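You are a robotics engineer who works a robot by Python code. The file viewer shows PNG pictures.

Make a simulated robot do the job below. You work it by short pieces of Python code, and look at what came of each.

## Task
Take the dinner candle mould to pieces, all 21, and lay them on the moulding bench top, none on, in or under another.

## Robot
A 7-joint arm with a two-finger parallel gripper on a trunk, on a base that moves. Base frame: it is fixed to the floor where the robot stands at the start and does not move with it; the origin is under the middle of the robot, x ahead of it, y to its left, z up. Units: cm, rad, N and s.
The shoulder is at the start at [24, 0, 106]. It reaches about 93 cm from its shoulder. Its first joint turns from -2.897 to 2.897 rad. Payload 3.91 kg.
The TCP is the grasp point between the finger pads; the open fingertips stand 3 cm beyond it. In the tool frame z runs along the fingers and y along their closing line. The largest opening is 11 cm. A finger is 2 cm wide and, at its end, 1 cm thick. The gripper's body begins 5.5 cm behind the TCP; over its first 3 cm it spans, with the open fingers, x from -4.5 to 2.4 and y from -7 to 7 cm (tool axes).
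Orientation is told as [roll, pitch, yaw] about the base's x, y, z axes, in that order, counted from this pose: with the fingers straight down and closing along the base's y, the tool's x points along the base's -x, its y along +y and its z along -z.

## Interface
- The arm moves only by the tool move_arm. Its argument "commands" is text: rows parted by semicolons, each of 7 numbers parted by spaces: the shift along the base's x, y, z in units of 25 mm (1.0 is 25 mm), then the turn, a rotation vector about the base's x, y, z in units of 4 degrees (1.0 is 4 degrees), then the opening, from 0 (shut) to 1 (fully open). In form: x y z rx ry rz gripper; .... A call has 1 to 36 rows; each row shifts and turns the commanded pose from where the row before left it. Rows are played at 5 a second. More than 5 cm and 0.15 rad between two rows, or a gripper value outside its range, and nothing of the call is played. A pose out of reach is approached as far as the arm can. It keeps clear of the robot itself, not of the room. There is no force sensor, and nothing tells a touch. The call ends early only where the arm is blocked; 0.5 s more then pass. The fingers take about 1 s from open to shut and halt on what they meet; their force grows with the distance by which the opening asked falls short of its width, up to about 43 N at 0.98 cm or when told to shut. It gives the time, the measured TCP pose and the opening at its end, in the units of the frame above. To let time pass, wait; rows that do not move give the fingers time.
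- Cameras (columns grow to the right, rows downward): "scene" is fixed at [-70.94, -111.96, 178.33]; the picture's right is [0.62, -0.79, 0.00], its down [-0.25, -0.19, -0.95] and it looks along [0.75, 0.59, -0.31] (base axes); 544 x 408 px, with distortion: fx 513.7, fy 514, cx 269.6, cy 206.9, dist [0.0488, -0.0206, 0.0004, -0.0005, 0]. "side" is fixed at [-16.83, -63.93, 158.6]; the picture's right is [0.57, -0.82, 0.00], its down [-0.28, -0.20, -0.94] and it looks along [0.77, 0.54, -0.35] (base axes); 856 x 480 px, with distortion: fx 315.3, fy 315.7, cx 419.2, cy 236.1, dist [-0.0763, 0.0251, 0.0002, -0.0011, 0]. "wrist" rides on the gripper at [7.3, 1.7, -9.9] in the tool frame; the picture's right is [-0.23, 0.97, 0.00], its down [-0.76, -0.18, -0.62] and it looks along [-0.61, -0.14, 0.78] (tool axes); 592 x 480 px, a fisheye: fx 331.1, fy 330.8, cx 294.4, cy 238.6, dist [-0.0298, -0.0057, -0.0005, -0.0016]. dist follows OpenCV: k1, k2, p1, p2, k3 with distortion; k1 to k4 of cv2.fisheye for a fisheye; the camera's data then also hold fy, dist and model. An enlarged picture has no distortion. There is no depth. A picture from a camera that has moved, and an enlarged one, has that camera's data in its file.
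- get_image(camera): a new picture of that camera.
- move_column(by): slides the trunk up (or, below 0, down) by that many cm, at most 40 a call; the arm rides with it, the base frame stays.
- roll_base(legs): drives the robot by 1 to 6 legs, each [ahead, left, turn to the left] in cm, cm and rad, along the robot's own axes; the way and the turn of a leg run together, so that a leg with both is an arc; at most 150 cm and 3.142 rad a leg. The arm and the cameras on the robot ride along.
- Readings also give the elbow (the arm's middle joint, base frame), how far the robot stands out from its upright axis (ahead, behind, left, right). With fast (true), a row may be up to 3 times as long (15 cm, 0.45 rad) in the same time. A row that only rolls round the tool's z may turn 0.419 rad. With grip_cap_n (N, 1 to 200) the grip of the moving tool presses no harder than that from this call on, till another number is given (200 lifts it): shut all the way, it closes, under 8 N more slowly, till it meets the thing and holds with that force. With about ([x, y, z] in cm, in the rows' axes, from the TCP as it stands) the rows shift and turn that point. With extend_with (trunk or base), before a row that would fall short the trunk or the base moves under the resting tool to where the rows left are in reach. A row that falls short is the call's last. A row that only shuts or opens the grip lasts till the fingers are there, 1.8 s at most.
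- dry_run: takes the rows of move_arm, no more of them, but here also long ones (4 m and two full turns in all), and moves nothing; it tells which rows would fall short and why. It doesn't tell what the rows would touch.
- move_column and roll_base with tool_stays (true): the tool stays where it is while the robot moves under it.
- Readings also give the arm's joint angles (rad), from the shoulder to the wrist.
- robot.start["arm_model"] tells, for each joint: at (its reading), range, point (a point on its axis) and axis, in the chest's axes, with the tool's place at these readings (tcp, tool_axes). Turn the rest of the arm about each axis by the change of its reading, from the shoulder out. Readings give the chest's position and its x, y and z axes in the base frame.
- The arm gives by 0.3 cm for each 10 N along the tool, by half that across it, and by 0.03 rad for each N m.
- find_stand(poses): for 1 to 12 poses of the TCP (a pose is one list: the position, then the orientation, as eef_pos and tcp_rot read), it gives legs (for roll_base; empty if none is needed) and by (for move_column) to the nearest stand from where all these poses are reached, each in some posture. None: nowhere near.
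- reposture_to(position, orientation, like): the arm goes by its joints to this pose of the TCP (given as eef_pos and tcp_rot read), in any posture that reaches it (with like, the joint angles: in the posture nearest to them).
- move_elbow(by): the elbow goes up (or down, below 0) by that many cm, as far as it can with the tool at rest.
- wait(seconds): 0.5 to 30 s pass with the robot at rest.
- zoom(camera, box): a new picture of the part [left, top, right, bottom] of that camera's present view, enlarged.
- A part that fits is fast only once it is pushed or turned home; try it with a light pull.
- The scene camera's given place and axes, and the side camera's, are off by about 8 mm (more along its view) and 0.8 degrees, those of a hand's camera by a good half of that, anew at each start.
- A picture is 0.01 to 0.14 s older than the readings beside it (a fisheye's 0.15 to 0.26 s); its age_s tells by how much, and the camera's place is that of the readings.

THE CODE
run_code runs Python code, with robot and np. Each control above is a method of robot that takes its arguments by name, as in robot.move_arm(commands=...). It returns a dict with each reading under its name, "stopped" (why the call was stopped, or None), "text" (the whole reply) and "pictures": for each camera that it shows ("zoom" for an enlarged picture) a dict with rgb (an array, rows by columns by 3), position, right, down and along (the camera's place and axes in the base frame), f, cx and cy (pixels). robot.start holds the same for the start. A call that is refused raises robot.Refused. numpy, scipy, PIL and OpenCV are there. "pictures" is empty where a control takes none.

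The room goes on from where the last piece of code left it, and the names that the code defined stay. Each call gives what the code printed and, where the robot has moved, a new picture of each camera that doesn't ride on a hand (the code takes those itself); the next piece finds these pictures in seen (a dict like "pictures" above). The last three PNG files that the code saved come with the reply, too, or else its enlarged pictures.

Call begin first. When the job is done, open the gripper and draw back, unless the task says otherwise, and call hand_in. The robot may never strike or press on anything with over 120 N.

Request:
begin()

```text
The code runs in /workdir/runs/start0.
clock: 0.0
eef_pos: [45.03, 4.18, 123.97]
tcp_rot: [0.0, 0.0, 0.0]
opening: 10.99
joint angles: [1.152, 2.093, -0.595, 2.026, -0.565, 2.011, -1.742]
elbow: [37.93, -26.33, 126.49]
trunk travel left (down, up): [-57.5, 10.7]
robot x, y, heading: [0.1, 0.1, 0.003]
stands out: [49.6, 34.0, 34.0, 34.0]
chest position: [14.08, -0.05, 105.99]
chest axes: [[1.0, 0.0, 0.0], [0.0, 1.0, 0.0], [0.0, 0.0, 1.0]]
at 0 s; pictures: scene, side
```

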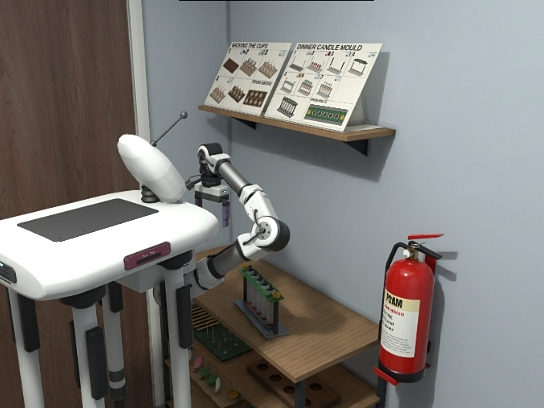

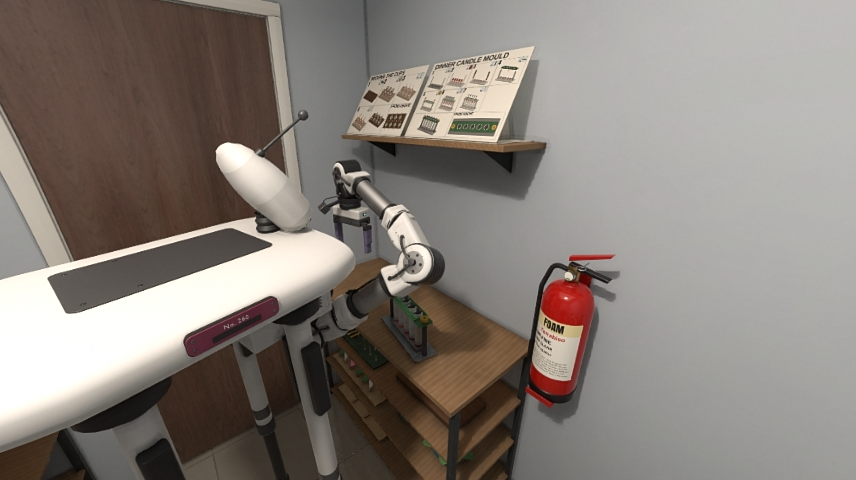

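```python
from PIL import Image
import cv2, time
print(robot.start.keys())
print(robot.start['arm_model'])
def save(p,name,scale=1):
    im=Image.fromarray(p['rgb'] if isinstance(p,dict) else p)
    if scale!=1: im=im.resize((int(im.width*scale),int(im.height*scale)),Image.LANCZOS)
    im.save(name)
r=robot.zoom(camera='scene',box=[265,35,390,135]); z1=r['pictures']['zoom']; save(z1,'a.png'); print(z1['rgb'].shape, {k:v for k,v in z1.items() if k!='rgb'})
r=robot.zoom(camera='scene',box=[215,255,305,345]); z2=r['pictures']['zoom']; save(z2,'b.png')
r=robot.get_image(camera='wrist'); w=r['pictures']['wrist']; save(w,'c.png'); print({k:v for k,v in w.items() if k!='rgb'})
print(r['text'])
```

```text
dict_keys(['stopped', 'text', 'clock', 'eef_pos', 'tcp_rot', 'opening', 'joint angles', 'elbow', 'trunk travel left (down, up)', 'robot x, y, heading', 'stands out', 'chest position', 'chest axes', 'pictures', 'arm_model'])
{'at': [1.15209, 2.093, -0.59428, 2.02668, -0.56618, 2.00992, -1.74131], 'range': [[-2.86234, 2.86234], [-1.15192, 2.16421], [-2.56563, 2.56563], [0.03491, 2.56563], [-2.86234, 2.86234], [-2.00713, 2.00713], [-3.00197, 3.00197]], 'point': [[10.0, 0.0, 10.0], [10.0, 0.0, 0.0], [13.81, -8.55, 5.39], [23.9, -26.37, 20.49], [27.32, -17.66, 28.08], [31.07, 4.17, 38.49], [31.07, 4.17, 31.49]], 'axis': [[0.0, 0.0, -1.0], [-0.9136, -0.4066, 0.0], [0.3525, -0.7919, 0.4987], [-0.8705, -0.0818, 0.4853], [0.1533, 0.892, 0.4253], [-0.9855, 0.1694, -0.0001], [0.0001, 0.0001, -1.0]], 'slides': [False, False, False, False, False, False, False], 'tcp': [31.07, 4.17, 17.99], 'tool_axes': [[-1.0, -0.0003, -0.0001], [-0.0003, 1.0, 0.0001], [0.0001, 0.0001, -1.0]]}
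(410, 544, 3) {'position': array([ -70.94, -111.96,  178.33]), 'right': array([ 0.6189, -0.7855,  0.    ]), 'down': array([-0.2468, -0.1945, -0.9493]), 'along': array([ 0.7457,  0.5875, -0.3143]), 'f': 2117.9, 'cx': 33.9, 'cy': 704.8, 'age_s': 0.105}
{'position': array([ 37.77,   5.9 , 133.8 ]), 'right': array([2.263e-01, 9.740e-01, 1.000e-04]), 'down': array([ 0.7611, -0.177 ,  0.624 ]), 'along': array([ 0.6079, -0.1411, -0.7814]), 'f': 331.1, 'cx': 294.4, 'cy': 238.6, 'fy': 330.8, 'dist': array([-0.0298, -0.0057, -0.0005, -0.0016]), 'model': 'fisheye', 'age_s': 0.237}
taken
at 0 s; pictures: a.png, b.png, c.png
```

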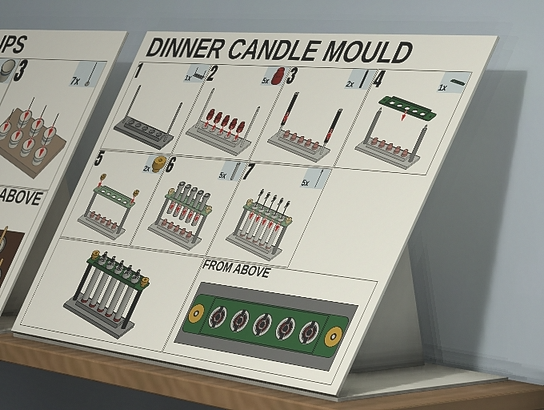

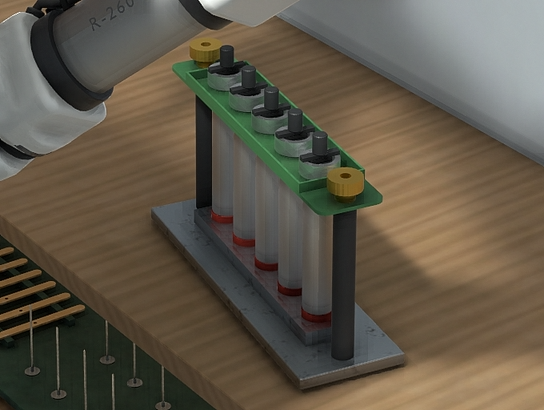

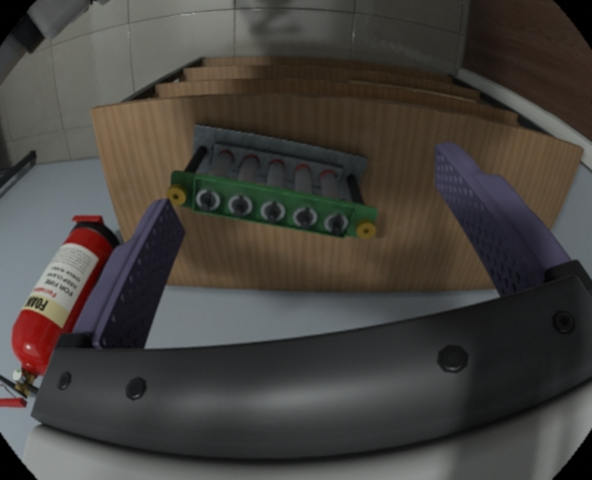

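```python
ims=[]
for name,box in [('a',[290,45,340,83]),('b',[325,45,380,86]),('c',[278,68,345,105])]:
    r=robot.zoom(camera='scene',box=box); z=r['pictures']['zoom']; save(z,name+'.png',2); print(z['rgb'].shape)
```

```text
(410, 544, 3)
(410, 544, 3)
(410, 544, 3)
at 0 s; pictures: a.png, b.png, c.png
```

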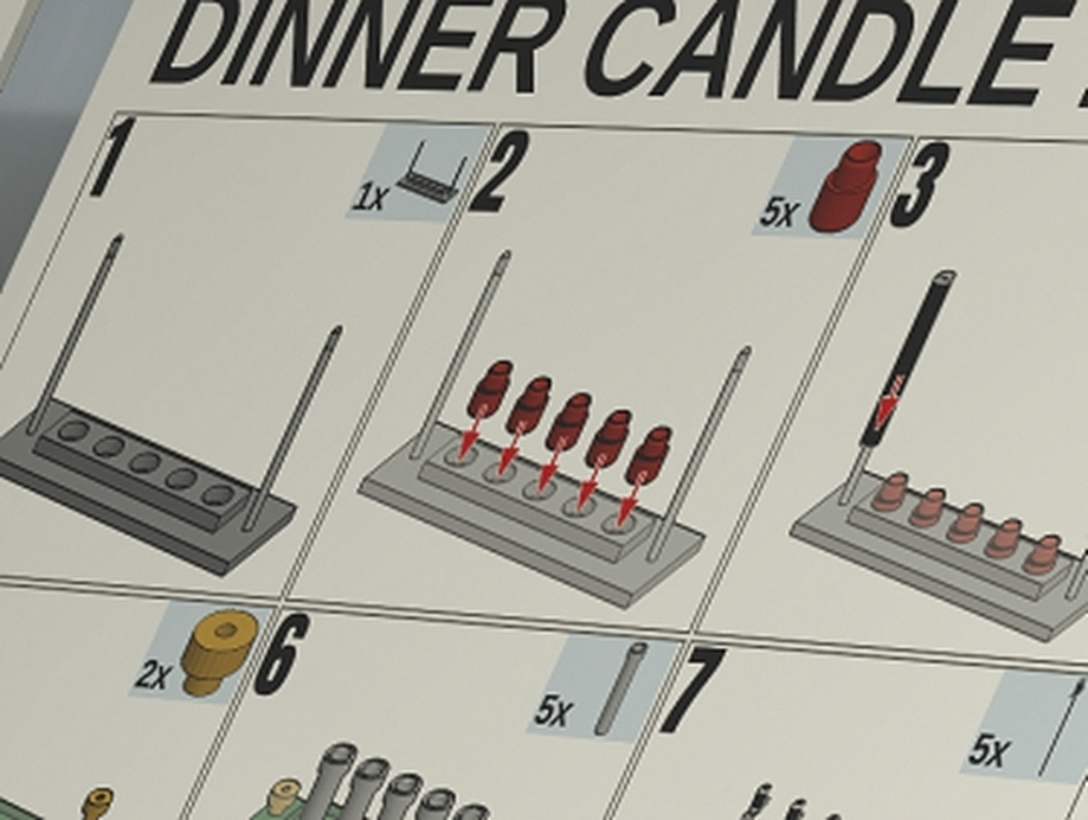

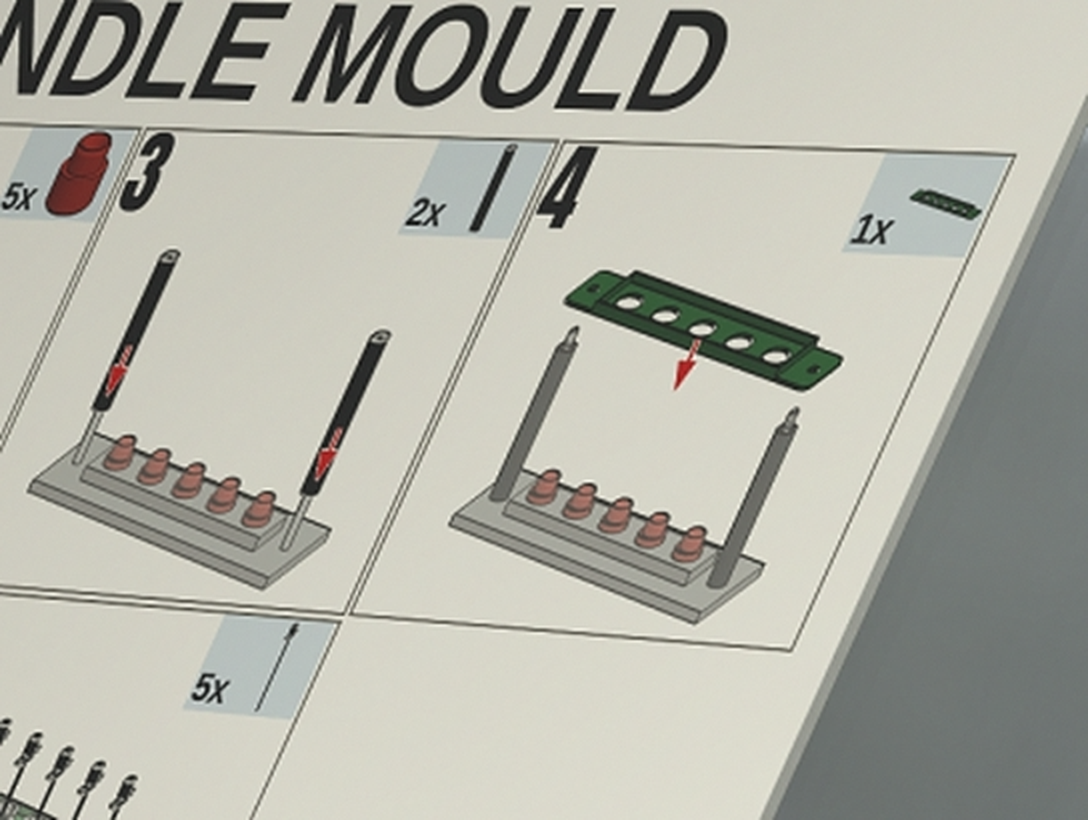

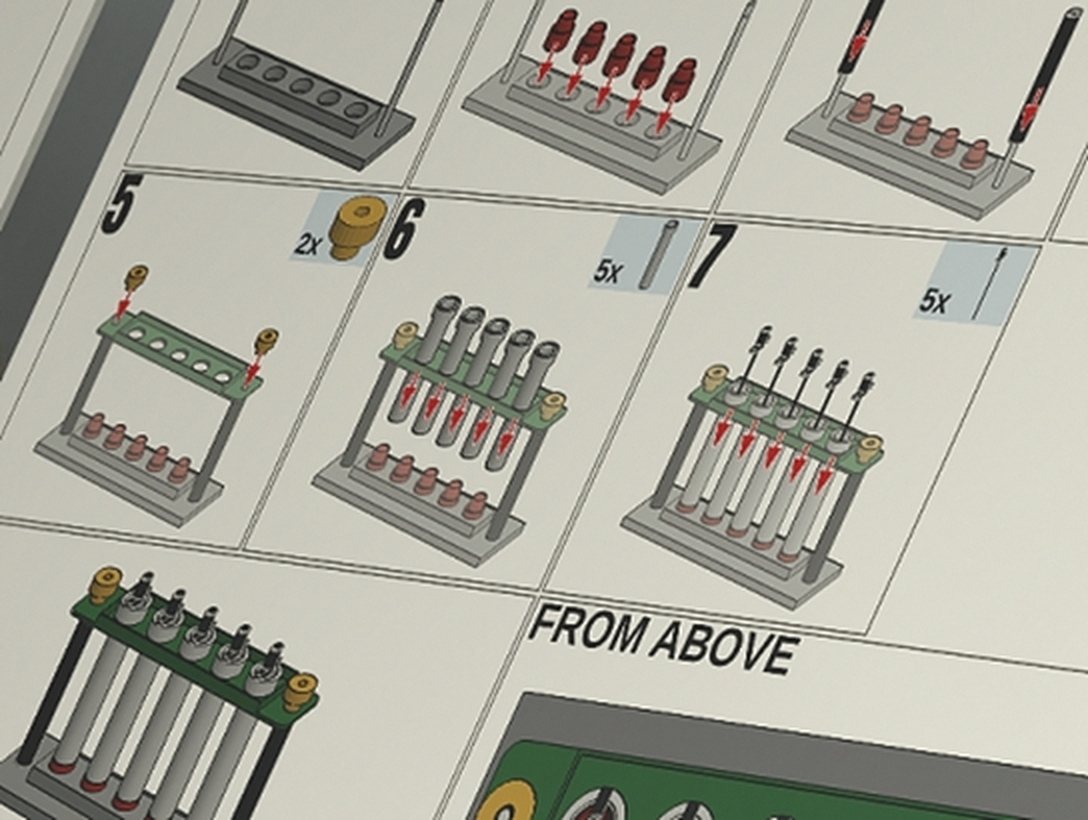

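```python
from scipy.spatial.transform import Rotation as Rot
from scipy.optimize import least_squares
from PIL import ImageDraw
np.set_printoptions(precision=2,suppress=True,linewidth=160)
def ray(p,u,v):
    f=p['f']; fy=p.get('fy',f)
    if p.get('dist') is not None:
        K=np.array([[f,0,p['cx']],[0,fy,p['cy']],[0,0,1.]])
        pt=np.array([[[u,v]]],float)
        if p.get('model')=='fisheye': x,y=cv2.fisheye.undistortPoints(pt,K,np.array(p['dist'],float))[0,0]
        else: x,y=cv2.undistortPoints(pt,K,np.array(p['dist'],float))[0,0]
    else: x,y=(u-p['cx'])/f,(v-p['cy'])/fy
    d=np.array(p['right'])*x+np.array(p['down'])*y+np.array(p['along'])
    return np.array(p['position'],float),d/np.linalg.norm(d)
def proj(p,P):
    P=np.atleast_2d(np.array(P,float))-np.array(p['position'])
    c=np.stack([P@np.array(p['right']),P@np.array(p['down']),P@np.array(p['along'])],1)
    f=p['f']; fy=p.get('fy',f)
    K=np.array([[f,0,p['cx']],[0,fy,p['cy']],[0,0,1.]])
    if p.get('dist') is not None:
        if p.get('model')=='fisheye': return cv2.fisheye.projectPoints(c[None],np.zeros(3),np.zeros(3),K,np.array(p['dist'],float))[0].reshape(-1,2)
        return cv2.projectPoints(c,np.zeros(3),np.zeros(3),K,np.array(p['dist'],float))[0].reshape(-1,2)
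    return np.stack([f*c[:,0]/c[:,2]+p['cx'],fy*c[:,1]/c[:,2]+p['cy']],1)
def onz(p,u,v,z):
    o,d=ray(p,u,v); return o+d*(z-o[2])/d[2]
def tri(obs):
    A=np.zeros((3,3));b=np.zeros(3);R=[]
    for p,u,v in obs:
        o,d=ray(p,u,v);M=np.eye(3)-np.outer(d,d);A+=M;b+=M@o;R.append((o,M))
    X=np.linalg.solve(A,b)
    return X,[round(float(np.linalg.norm(M@(X-o))),2) for o,M in R]
def zoom(cam,box):
    return robot.zoom(camera=cam,box=[float(b) for b in box])['pictures']['zoom']
def img(cam='wrist'):
    return robot.get_image(camera=cam)['pictures'][cam]
w0=w
zw0=zoom('wrist',[160,100,390,280]); save(zw0,'a.png',1.5); print(zw0['rgb'].shape)
zs0=zoom('side',[370,285,460,375]); save(zs0,'b.png'); print(zs0['rgb'].shape)
print(tri([(z2,346,176),(w0,176,196)]), tri([(z2,206,45),(w0,366,230)]))
sc0=img('scene'); sd0=img('side')
print(tri([(sc0,295,380),(w0,93,108),(sd0,450,414)]))
print(tri([(z2,300,381),(w0,195,125)]),tri([(z2,152,210),(w0,367,159)]))
```

```text
(592, 592, 3)
(479, 856, 3)
(array([ 56.04, -15.54,  94.54]), [0.72, 0.72]) (array([69.56, 10.14, 93.07]), [0.66, 0.66])
(array([ 41.  , -34.26,  78.42]), [1.61, 0.39, 1.75])
(array([ 50.94, -15.01,  78.83]), [0.52, 0.52]) (array([65.72, 13.66, 77.25]), [0.37, 0.37])
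at 0 s; pictures: a.png, b.png
```

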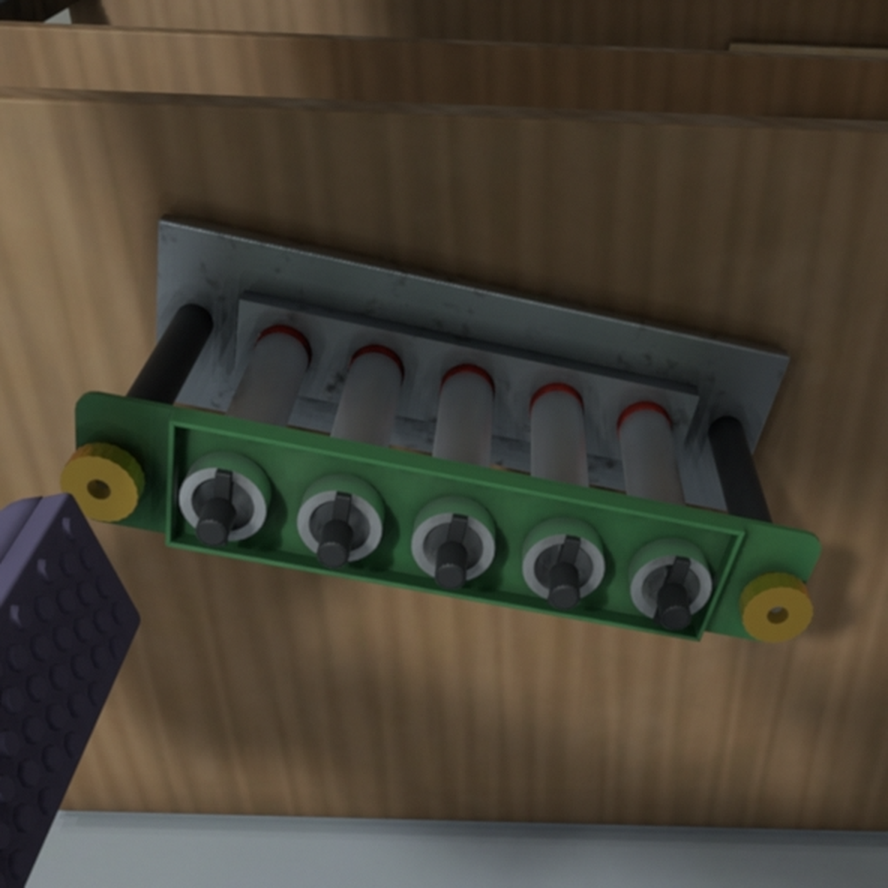

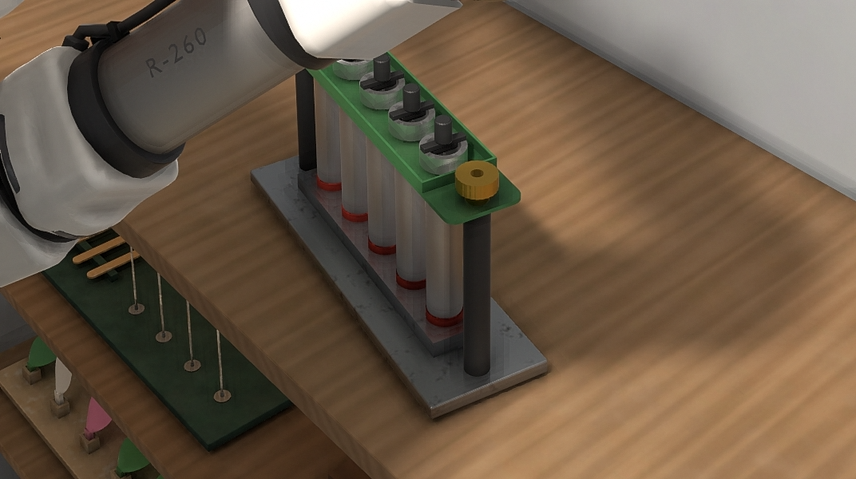

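```python
for uv in [(93,108),(583,149),(300,98),(165,285),(495,289),(118,225)]:
    print(uv,onz(w0,*uv,76.5))
print('shelf',tri([(sc0,394,129),(sd0,545,143)]),tri([(sc0,346,133),(sd0,520,145)]),tri([(sc0,199,106),(sd0,342,135)]))
print('bench back right',tri([(sc0,381,326),(sd0,529,341)]))
save(sc0,'a.png',2); save(sd0,'b.png',1.5)
```

```text
(93, 108) [ 40.81 -35.98  76.5 ]
(583, 149) [70.63 72.99 76.5 ]
(300, 98) [52.03  3.6  76.5 ]
(165, 285) [ 90.03 -41.93  76.5 ]
(495, 289) [115.21  50.41  76.5 ]
(118, 225) [ 68.73 -44.61  76.5 ]
shelf (array([ 82.53, -40.87, 151.44]), [1.45, 1.45]) (array([ 49.32, -43.19, 153.91]), [0.12, 0.12]) (array([ 68.18,  31.28, 153.37]), [0.44, 0.44])
bench back right (array([ 84.21, -42.69,  79.84]), [1.87, 1.87])
at 0 s; pictures: a.png, b.png
```

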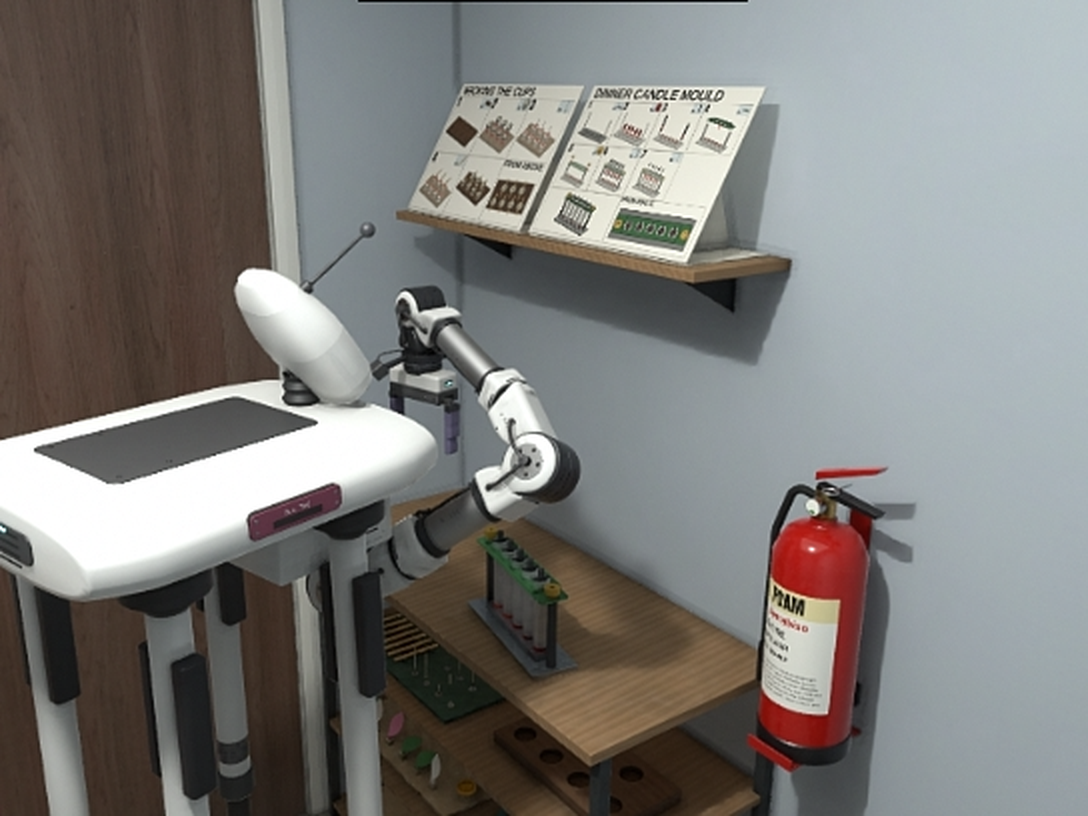

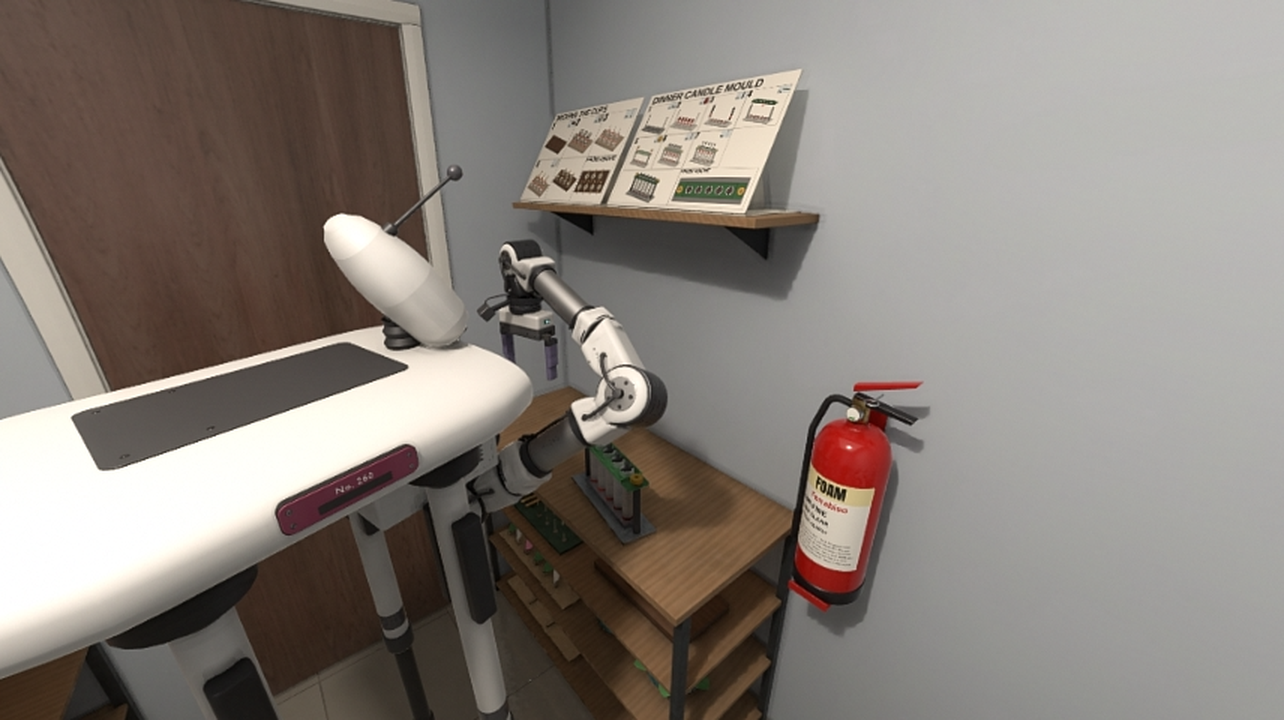

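```python
R0=np.diag([-1.,1,-1])
def Rfrom(rpy): return Rot.from_euler('xyz',rpy).as_matrix()@R0
def rpyof(R): return Rot.from_matrix(R@R0).as_euler('xyz')
def RR(yaw,tilt=0,roll=0):
    # yaw deg about z; tilt deg: fingers lean toward the yawed +x ; roll about yawed x
    return Rot.from_euler('z',yaw,degrees=True).as_matrix()@Rot.from_euler('x',roll,degrees=True).as_matrix()@Rot.from_euler('y',-tilt,degrees=True).as_matrix()@R0
class S: pass
st=S(); st.r=robot.start; st.g=1.0
st.p=np.array(robot.start['eef_pos'],float); st.R=Rfrom(robot.start['tcp_rot'])   # commanded
def meas(): return np.array(st.r['eef_pos'],float),Rfrom(st.r['tcp_rot'])
def sync(): st.p,st.R=meas()
def mkrows(p0,R0_,p1,R1,g,step,astep):
    d=np.array(p1,float)-p0; rv=Rot.from_matrix(R1@R0_.T).as_rotvec()
    n=int(max(1,np.ceil(np.linalg.norm(d)/step-1e-6),np.ceil(np.linalg.norm(rv)/astep-1e-6)))
    return [list(d/n/2.5)+list(np.degrees(rv/n)/4)+[g]]*n
def fmt(rows): return '; '.join(' '.join('%.5f'%x for x in r) for r in rows)
def status():
    p,R=meas(); r=st.r
    print('tcp',p,'err',p-st.p,'rot err',np.degrees(Rot.from_matrix(R@st.R.T).as_rotvec()),'open',r['opening'],'q',np.array(r['joint angles']),'elb',np.array(r['elbow']),'chest z',r['chest position'][2],'stopped',r['stopped'])
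class Halt(Exception): pass
def play(rows,**kw):
    for i in range(0,len(rows),36):
        st.r=robot.move_arm(commands=fmt(rows[i:i+36]),**kw)
        if st.r['stopped']:
            print(st.r['text']); sync(); raise Halt(st.r['stopped'])
def go(p=None,R=None,g=None,step=2.5,astep=0.1,quiet=False,**kw):
    p=st.p if p is None else np.array(p,float); R=st.R if R is None else R
    if g is not None: st.g=g
    rows=mkrows(st.p,st.R,p,R,st.g,step,astep)
    play(rows,**kw); st.p=p.copy(); st.R=R.copy()
    if not quiet: status()
    if np.linalg.norm(meas()[0]-p)>1.0: print(st.r['text']); raise Halt('far')
def dry(wps,start=None):
    p,R=(st.p,st.R) if start is None else start; rows=[]
    for p1,R1 in wps:
        rows+=mkrows(p,R,p1,R1,st.g,400,3); p,R=np.array(p1,float),R1
    r=robot.dry_run(commands=fmt(rows)); print(r['text']); return r
views=[]
def shot(box=None):
    p=img('wrist') if box is None else zoom('wrist',box)
    p['tcp']=meas(); return p
w0['tcp']=meas(); zw0['tcp']=meas()
dry([([58,0,114],RR(-15,-10))])
```

```text
every row is in reach
at 0 s; pictures: scene, side
```

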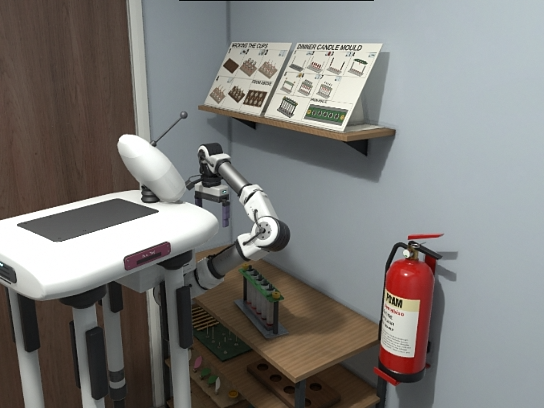

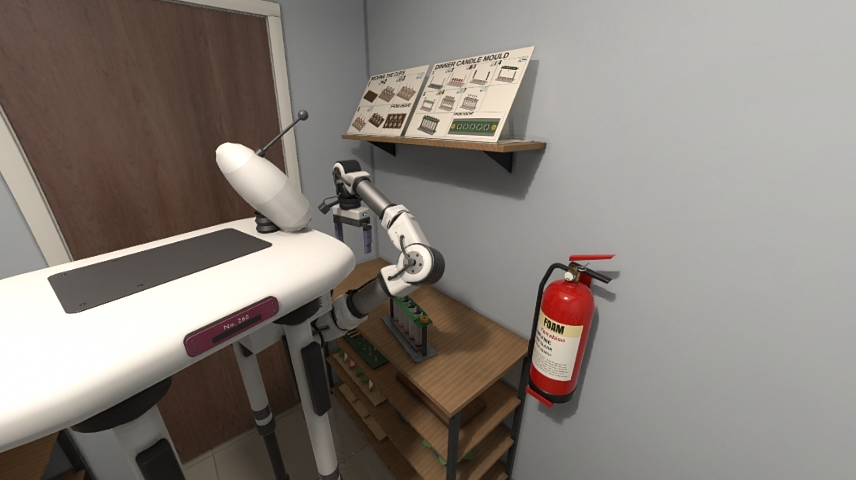

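```python
go([48,2,114],RR(-15,0))
go([58,0,111],RR(-15,-10))
robot.wait(seconds=0.5)
v1=shot(); save(v1,'a.png',1.5); views.append(v1)
```

```text
tcp [ 48.02   1.86 114.24] err [ 0.02 -0.14  0.24] rot err [-0.12  0.21  0.05] open 10.99 q [ 1.27  1.97 -0.77  2.25 -0.73  1.84 -1.6 ] elb [ 35.95 -29.82 122.61] chest z 106.26 stopped None
tcp [ 58.15  -0.02 111.02] err [ 0.15 -0.02  0.02] rot err [0.06 0.01 0.21] open 10.99 q [ 1.11  1.9  -1.07  1.98 -0.87  1.9  -1.79] elb [ 41.64 -28.77 119.5 ] chest z 105.99 stopped None
at 3 s; pictures: scene, side, a.png
```

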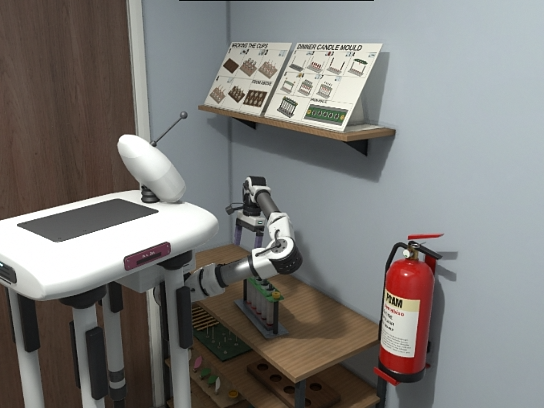

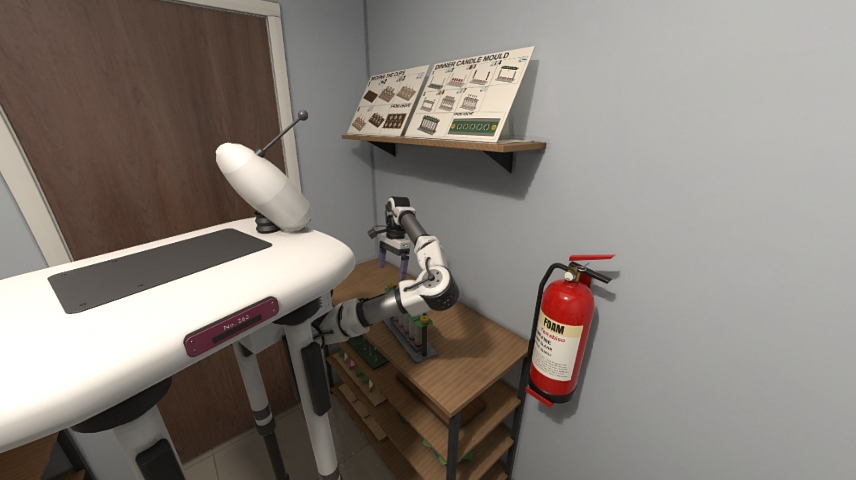

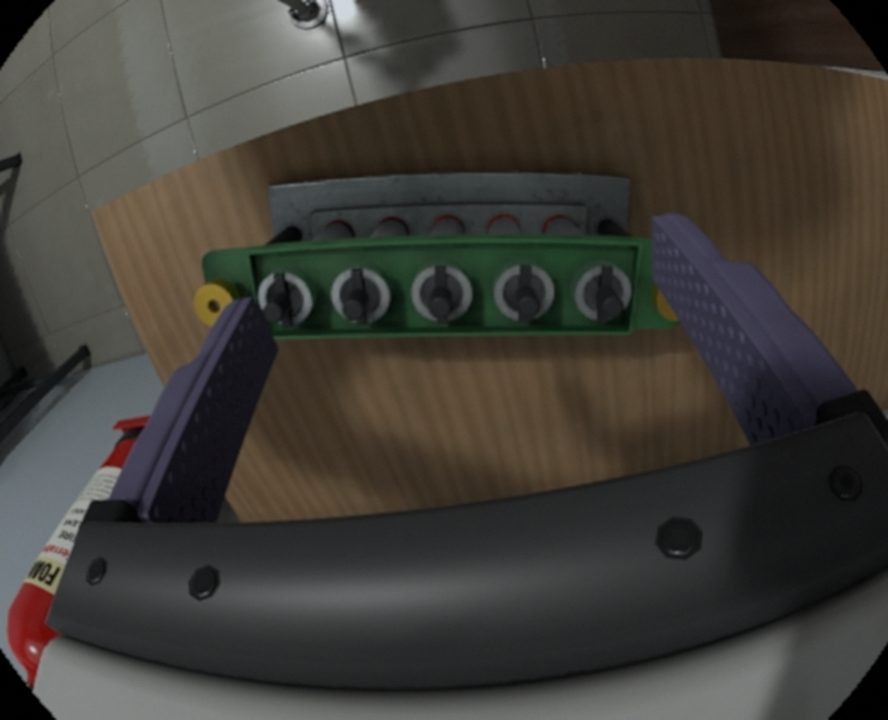

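```python
def camnow():
    return img('wrist')
def zoom_on(pts,margin=10,cam='wrist',minsz=100):
    c=img(cam); uv=proj(c,pts); lo=uv.min(0)-margin; hi=uv.max(0)+margin
    m=(lo+hi)/2; h=max((hi-lo).max(),minsz)/2
    H,W=c['rgb'].shape[:2]
    box=[max(0,m[0]-h),max(0,m[1]-h),min(W,m[0]+h),min(H,m[1]+h)]
    z=zoom(cam,box); z['tcp']=meas(); c['tcp']=meas(); z['full']=c
    return z
MB=np.array([[55,-18,95],[70,12,95],[50,-15,77],[66,15,77],[62,-3,96]])
def rest(t=0.5): st.r=robot.wait(seconds=t)
go([53,-1,113],RR(-28,0)); rest()
v2=zoom_on(MB); save(v2,'a.png',1.5)
go([50,3,104],RR(-28,15)); rest()
v3=zoom_on(MB); save(v3,'b.png',1.5)
print({k:v for k,v in v3.items() if k not in('rgb','full')})
```

```text
tcp [ 53.08  -1.   112.98] err [ 0.08  0.   -0.02] rot err [ 0.04 -0.28  0.04] open 10.99 q [ 1.3   1.97 -0.9   2.17 -0.84  1.82 -1.55] elb [ 35.12 -30.58 122.56] chest z 106.13 stopped None
tcp [ 50.02   2.94 104.15] err [ 0.02 -0.06  0.15] rot err [ 0.15  0.17 -0.06] open 10.99 q [ 1.25  1.98 -0.95  2.53 -1.09  1.63 -1.25] elb [ 37.04 -29.61 122.06] chest z 106.01 stopped None
{'position': array([ 42.38,   9.  , 111.75]), 'right': array([0.65, 0.76, 0.06]), 'down': array([ 0.43, -0.43,  0.8 ]), 'along': array([ 0.63, -0.49, -0.6 ]), 'f': 352.6, 'cx': 207.6, 'cy': 429.3, 'age_s': 0.253, 'tcp': (array([ 50.03,   2.92, 104.19]), array([[-0.85,  0.47,  0.22],
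       [ 0.46,  0.88, -0.12],
       [-0.25,  0.  , -0.97]]))}
at 7 s; pictures: scene, side, a.png, b.png
```

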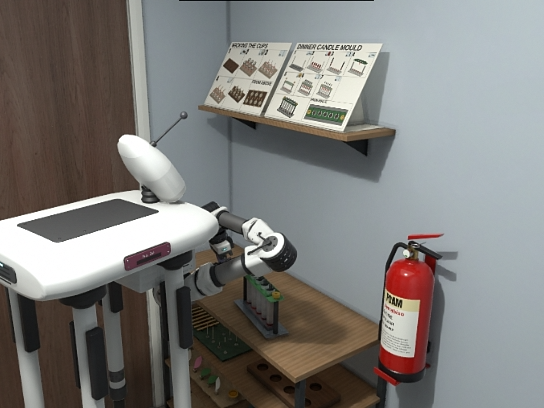

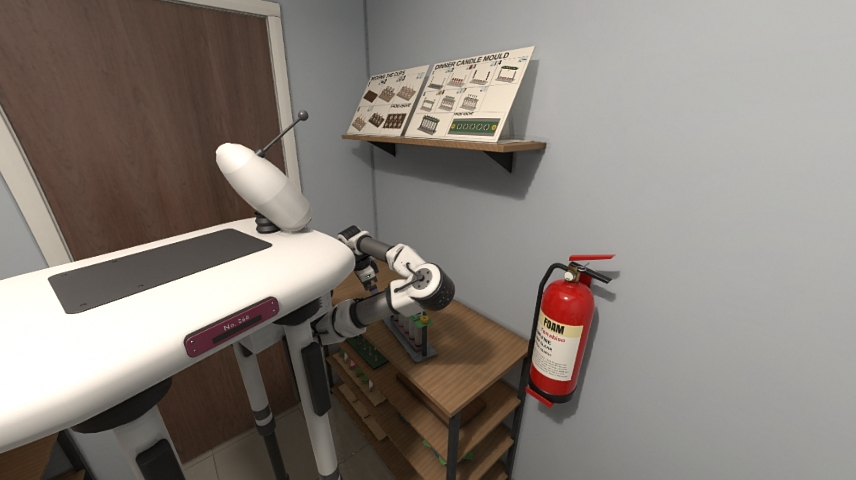

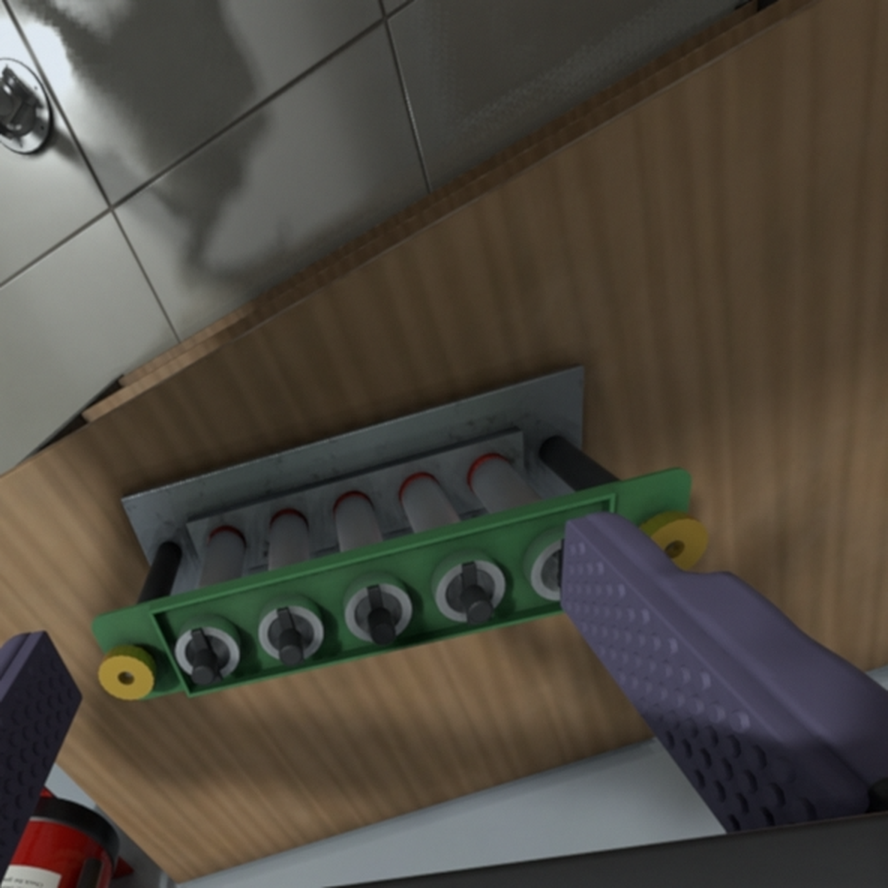

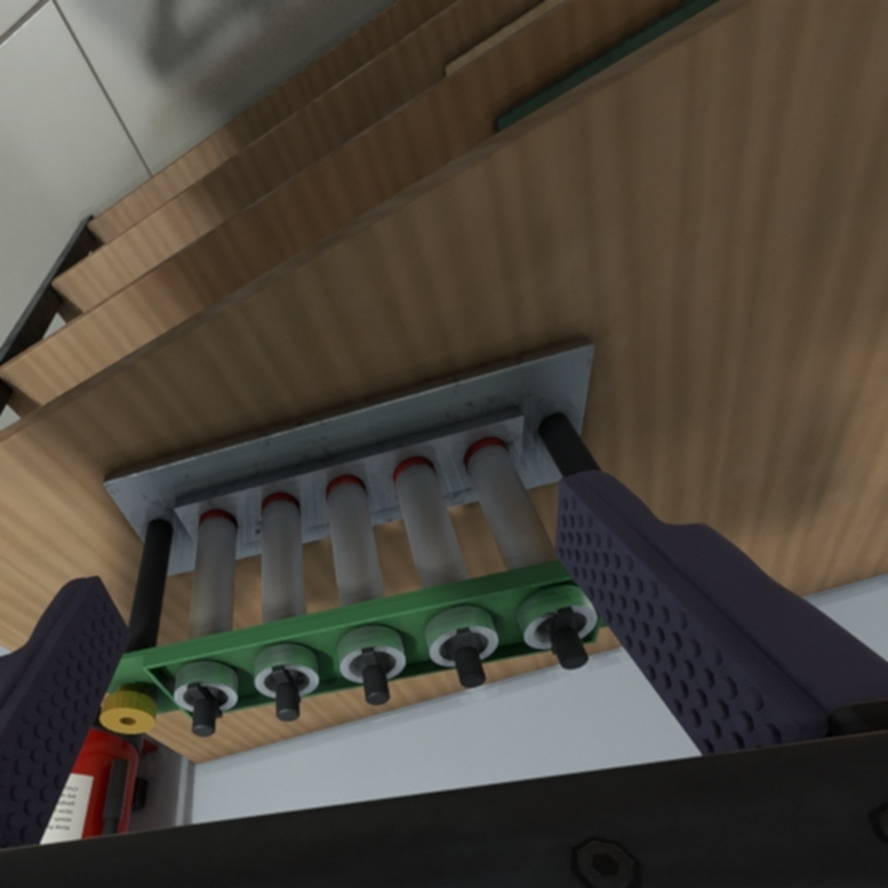

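```python
go([54,0,110],RR(-28,0),quiet=True)
go([64,2,110],RR(-100,-5)); rest()
v4=zoom_on(MB); save(v4,'a.png',1.5)
go([68,-5,111],RR(-190,-5)); rest()
v5=zoom_on(MB); save(v5,'b.png',1.5)
```

```text
tcp [ 64.13   1.93 110.02] err [ 0.13 -0.07  0.02] rot err [ 0.03 -0.06  0.07] open 10.99 q [ 1.08  1.96 -1.15  1.94 -1.02  1.71 -0.39] elb [ 42.43 -27.32 121.11] chest z 106.02 stopped None
tcp [ 68.11  -4.97 110.91] err [ 0.11  0.03 -0.09] rot err [ 0.17 -0.01 -0.1 ] open 10.99 q [ 1.15  2.   -1.2   1.83 -1.13  1.74  0.98] elb [ 40.2  -28.58 121.88] chest z 106.01 stopped None
at 16 s; pictures: scene, side, a.png, b.png
```

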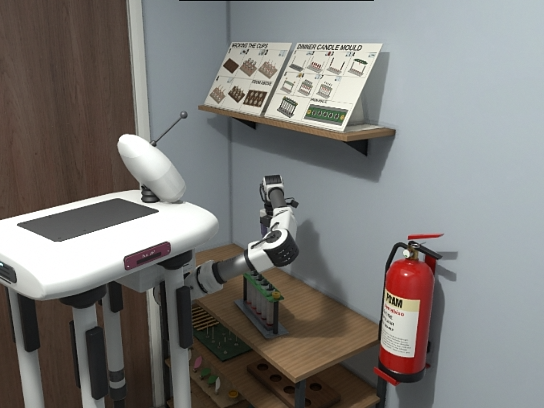

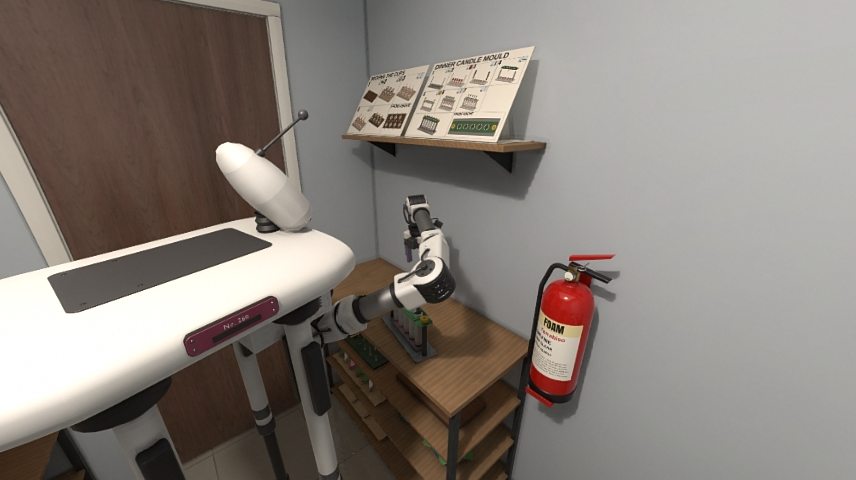

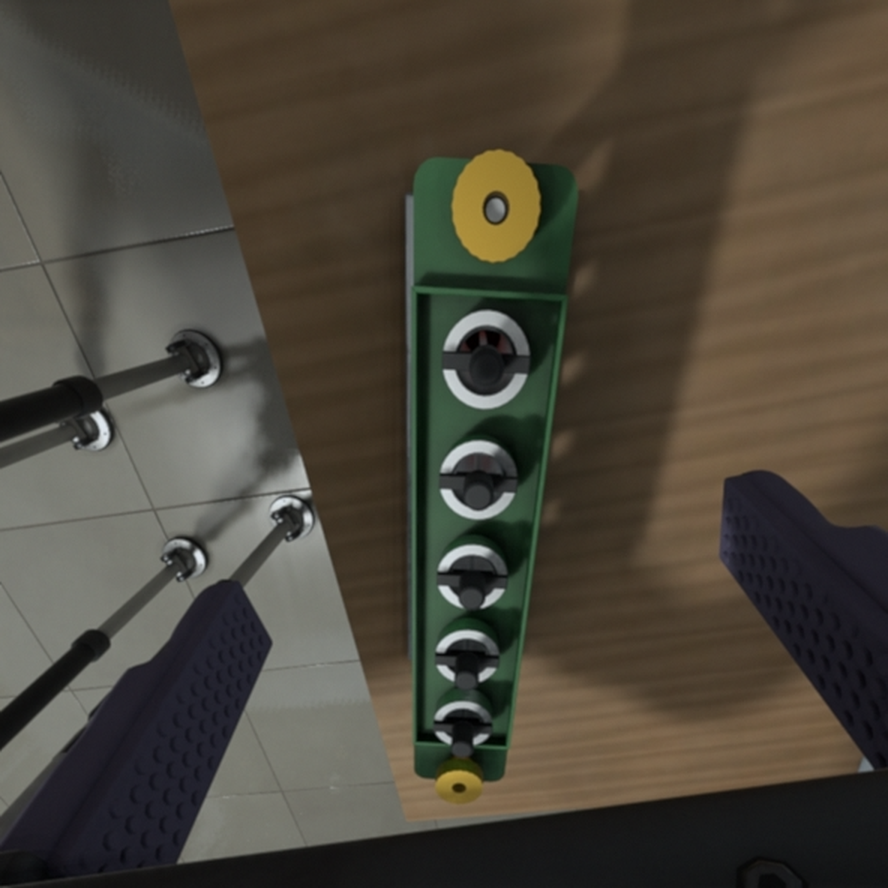

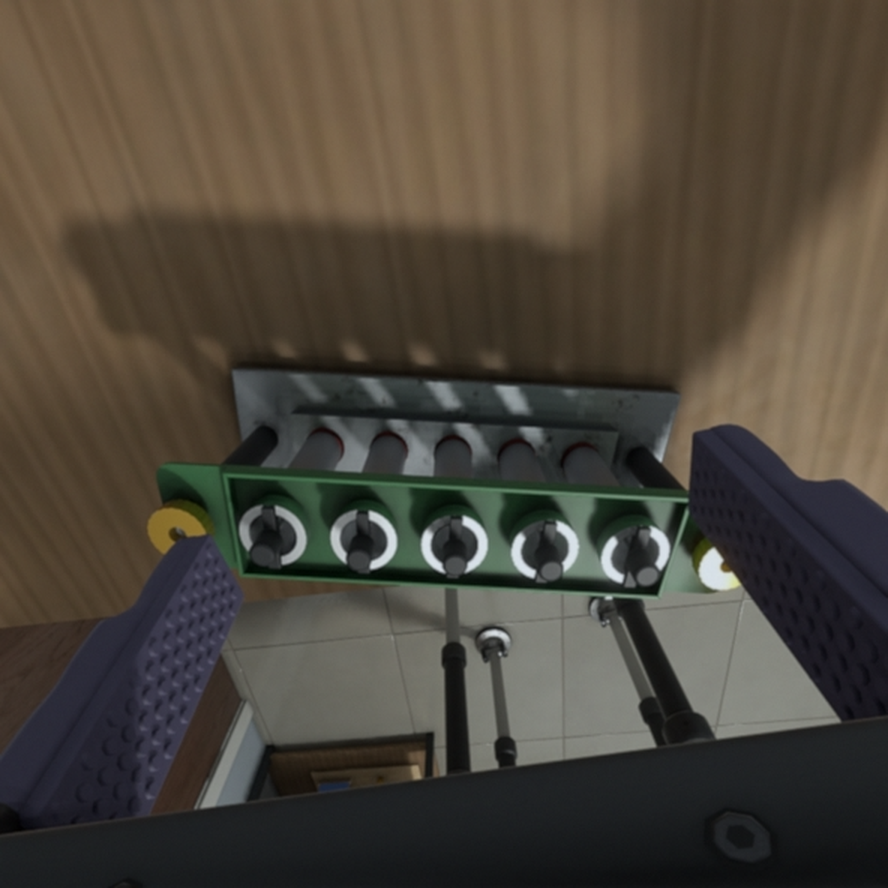

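```python
OBS=[(zw0,dict(nA=(98,488),nB=(777,614),p1=(211,532),p2=(333,552),p3=(451,574),p4=(564,594),p5=(674,615),FA=(161,221),FB=(789,356),tFA=(171,421),tFB=(746,531),tBA=(167,546),tBB=(701,640),kA=(240,298),kB=(697,395))),
(v2,dict(nA=(126,678),nB=(675,549),p1=(203,674),p2=(290,655),p3=(383,632),p4=(480,610),FA=(123,498),FB=(584,366),tFA=(151,611),tFB=(616,494),tBA=(188,697),kA=(187,524),kB=(522,432))),
(v3,dict(nA=(128,720),p1=(203,728),p2=(288,712),p3=(377,695),p4=(473,678),p5=(574,660),FA=(104,483),FB=(594,345),tFA=(144,667),kA=(174,508),kB=(523,415))),
(v4,dict(nB=(496,208),nA=(459,788),p5=(485,367),p4=(478,494),p3=(472,595),p2=(466,678),p1=(461,747),tFB=(414,287),tBB=(567,295),tFA=(415,746),tBA=(508,748),FB=(406,196))),
(v5,dict(nB=(177,535),nA=(727,567),p5=(262,556),p4=(359,562),p3=(455,566),p2=(551,571),p1=(647,576),tBB=(224,473),tBA=(690,499),tFB=(241,576),tFA=(659,596))),
(v1,dict(nA=(214,305),p1=(273,313),p2=(353,310),p3=(441,308),p4=(528,307),p5=(611,307),FA=(270,186),FB=(630,178),tFA=(251,250),tFB=(640,240),tBB=(634,333)))]
def us(uv,s=1.5): return ((uv[0]+.5)/s-.5,(uv[1]+.5)/s-.5)
HE=np.zeros(6)
def cor(p,he=None):
    he=HE if he is None else he
    Rt=p['tcp'][1]; D=Rt@Rot.from_rotvec(he[3:]).as_matrix()@Rt.T
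    q=dict(p); q['position']=np.array(p['position'])+Rt@he[:3]
    for k in('right','down','along'): q[k]=D@np.array(p[k])
    return q
names=sorted({k for _,o in OBS for k in o})
X0=np.array([tri([(p,*us(o[n])) for p,o in OBS if n in o])[0] for n in names])
def res(x):
    he=x[:6]; X=x[6:].reshape(-1,3); out=[]
    for p,o in OBS:
        q=cor(p,he); ks=list(o); uv=proj(q,X[[names.index(k) for k in ks]])
        out.append(((uv-np.array([us(o[k]) for k in ks]))/p['f']*350).ravel())
    out.append(he[:3]/0.5*0.5); out.append(he[3:]/0.009*0.5)
    return np.concatenate(out)
x0=np.r_[np.zeros(6),X0.ravel()]
print('rms0',res(x0).std())
s=least_squares(res,x0,loss='soft_l1'); print('rms',s.fun.std(), 'he',s.x[:3],np.degrees(s.x[3:6]))
HE=s.x[:6]; PT=dict(zip(names,s.x[6:].reshape(-1,3)))
for n in names: print(n,PT[n],[ round(x,2) for x in tri([(cor(p),*us(o[n])) for p,o in OBS if n in o])[1]])
```

```text
rms0 2.8161486885322566
rms 0.6841021387702334 he [-0.87 -0.65  1.27] [ 0.11  0.22 -0.56]
FA [ 51.31 -14.26  81.54] [0.1, 0.05, 0.04, 0.07]
FB [64.05 12.47 81.24] [0.05, 0.08, 0.05, 0.04, 0.07]
kA [ 55.12 -11.93  82.49] [0.01, 0.04, 0.05]
kB [64.58  7.87 82.26] [0.06, 0.06, 0.0]
nA [ 56.1  -14.81  96.56] [0.03, 0.02, 0.01, 0.05, 0.03, 0.06]
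nB [67.39  9.06 96.57] [0.07, 0.02, 0.01, 0.05]
p1 [ 57.97 -10.89  97.89] [0.08, 0.02, 0.04, 0.1, 0.09, 0.04]
p2 [59.85 -6.9  97.89] [0.04, 0.05, 0.04, 0.09, 0.08, 0.06]
p3 [61.74 -2.9  97.85] [0.04, 0.01, 0.06, 0.08, 0.09, 0.06]
p4 [63.59  1.08 97.89] [0.01, 0.02, 0.04, 0.09, 0.09, 0.11]
p5 [65.44  5.05 97.92] [0.02, 0.03, 0.1, 0.11, 0.15]
tBA [ 59.6  -14.01  95.4 ] [0.08, 0.07, 0.09, 0.04]
tBB [68.94  5.9  95.34] [0.02, 0.02, 0.03, 0.05]
tFA [ 54.67 -11.66  95.37] [0.02, 0.07, 0.04, 0.17, 0.1, 0.24]
tFB [63.93  8.21 95.41] [0.08, 0.12, 0.07, 0.03, 0.23]
at 16 s; pictures: none, as the robot has not moved
```

```python
go([70,8,112],RR(-100,-15),quiet=True)
go([72,25,108],RR(-60,-15)); rest()
FT=[]
for g in (1.0,0.5,0.0):
    go(g=g,quiet=True); rest()
    z=zoom('wrist',[150,50,470,370] if g==1 else [210,110,410,310]); z['tcp']=meas(); z['open']=st.r['opening']; FT.append(z); print(z['open'])
for z,n in zip(FT,'abc'):
    im=Image.fromarray(z['rgb']).resize((1184,1184),Image.LANCZOS); d=ImageDraw.Draw(im)
    p,R=z['tcp']
    for he,col in ((np.zeros(6),'red'),(HE,'lime')):
        for sy in(-1,1):
            for sx in(-1,1):
                u,v=(proj(cor(z,he),p+R@np.array([sx,sy*z['open']/2,3]))[0]+.5)*2-.5
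                d.ellipse([u-3,v-3,u+3,v+3],fill=col)
    im.save(n+'.png')
```

```text
tcp [ 72.09  24.66 107.71] err [ 0.09 -0.34 -0.29] rot err [ 0.21 -0.    0.27] open 10.99 q [ 0.35  1.76 -1.22  1.44 -1.2   1.78 -0.88] elb [ 58.09  -8.83 113.91] chest z 105.81 stopped None
10.99
5.51
0.02
at 25 s; pictures: scene, side, a.png, b.png, c.png
```

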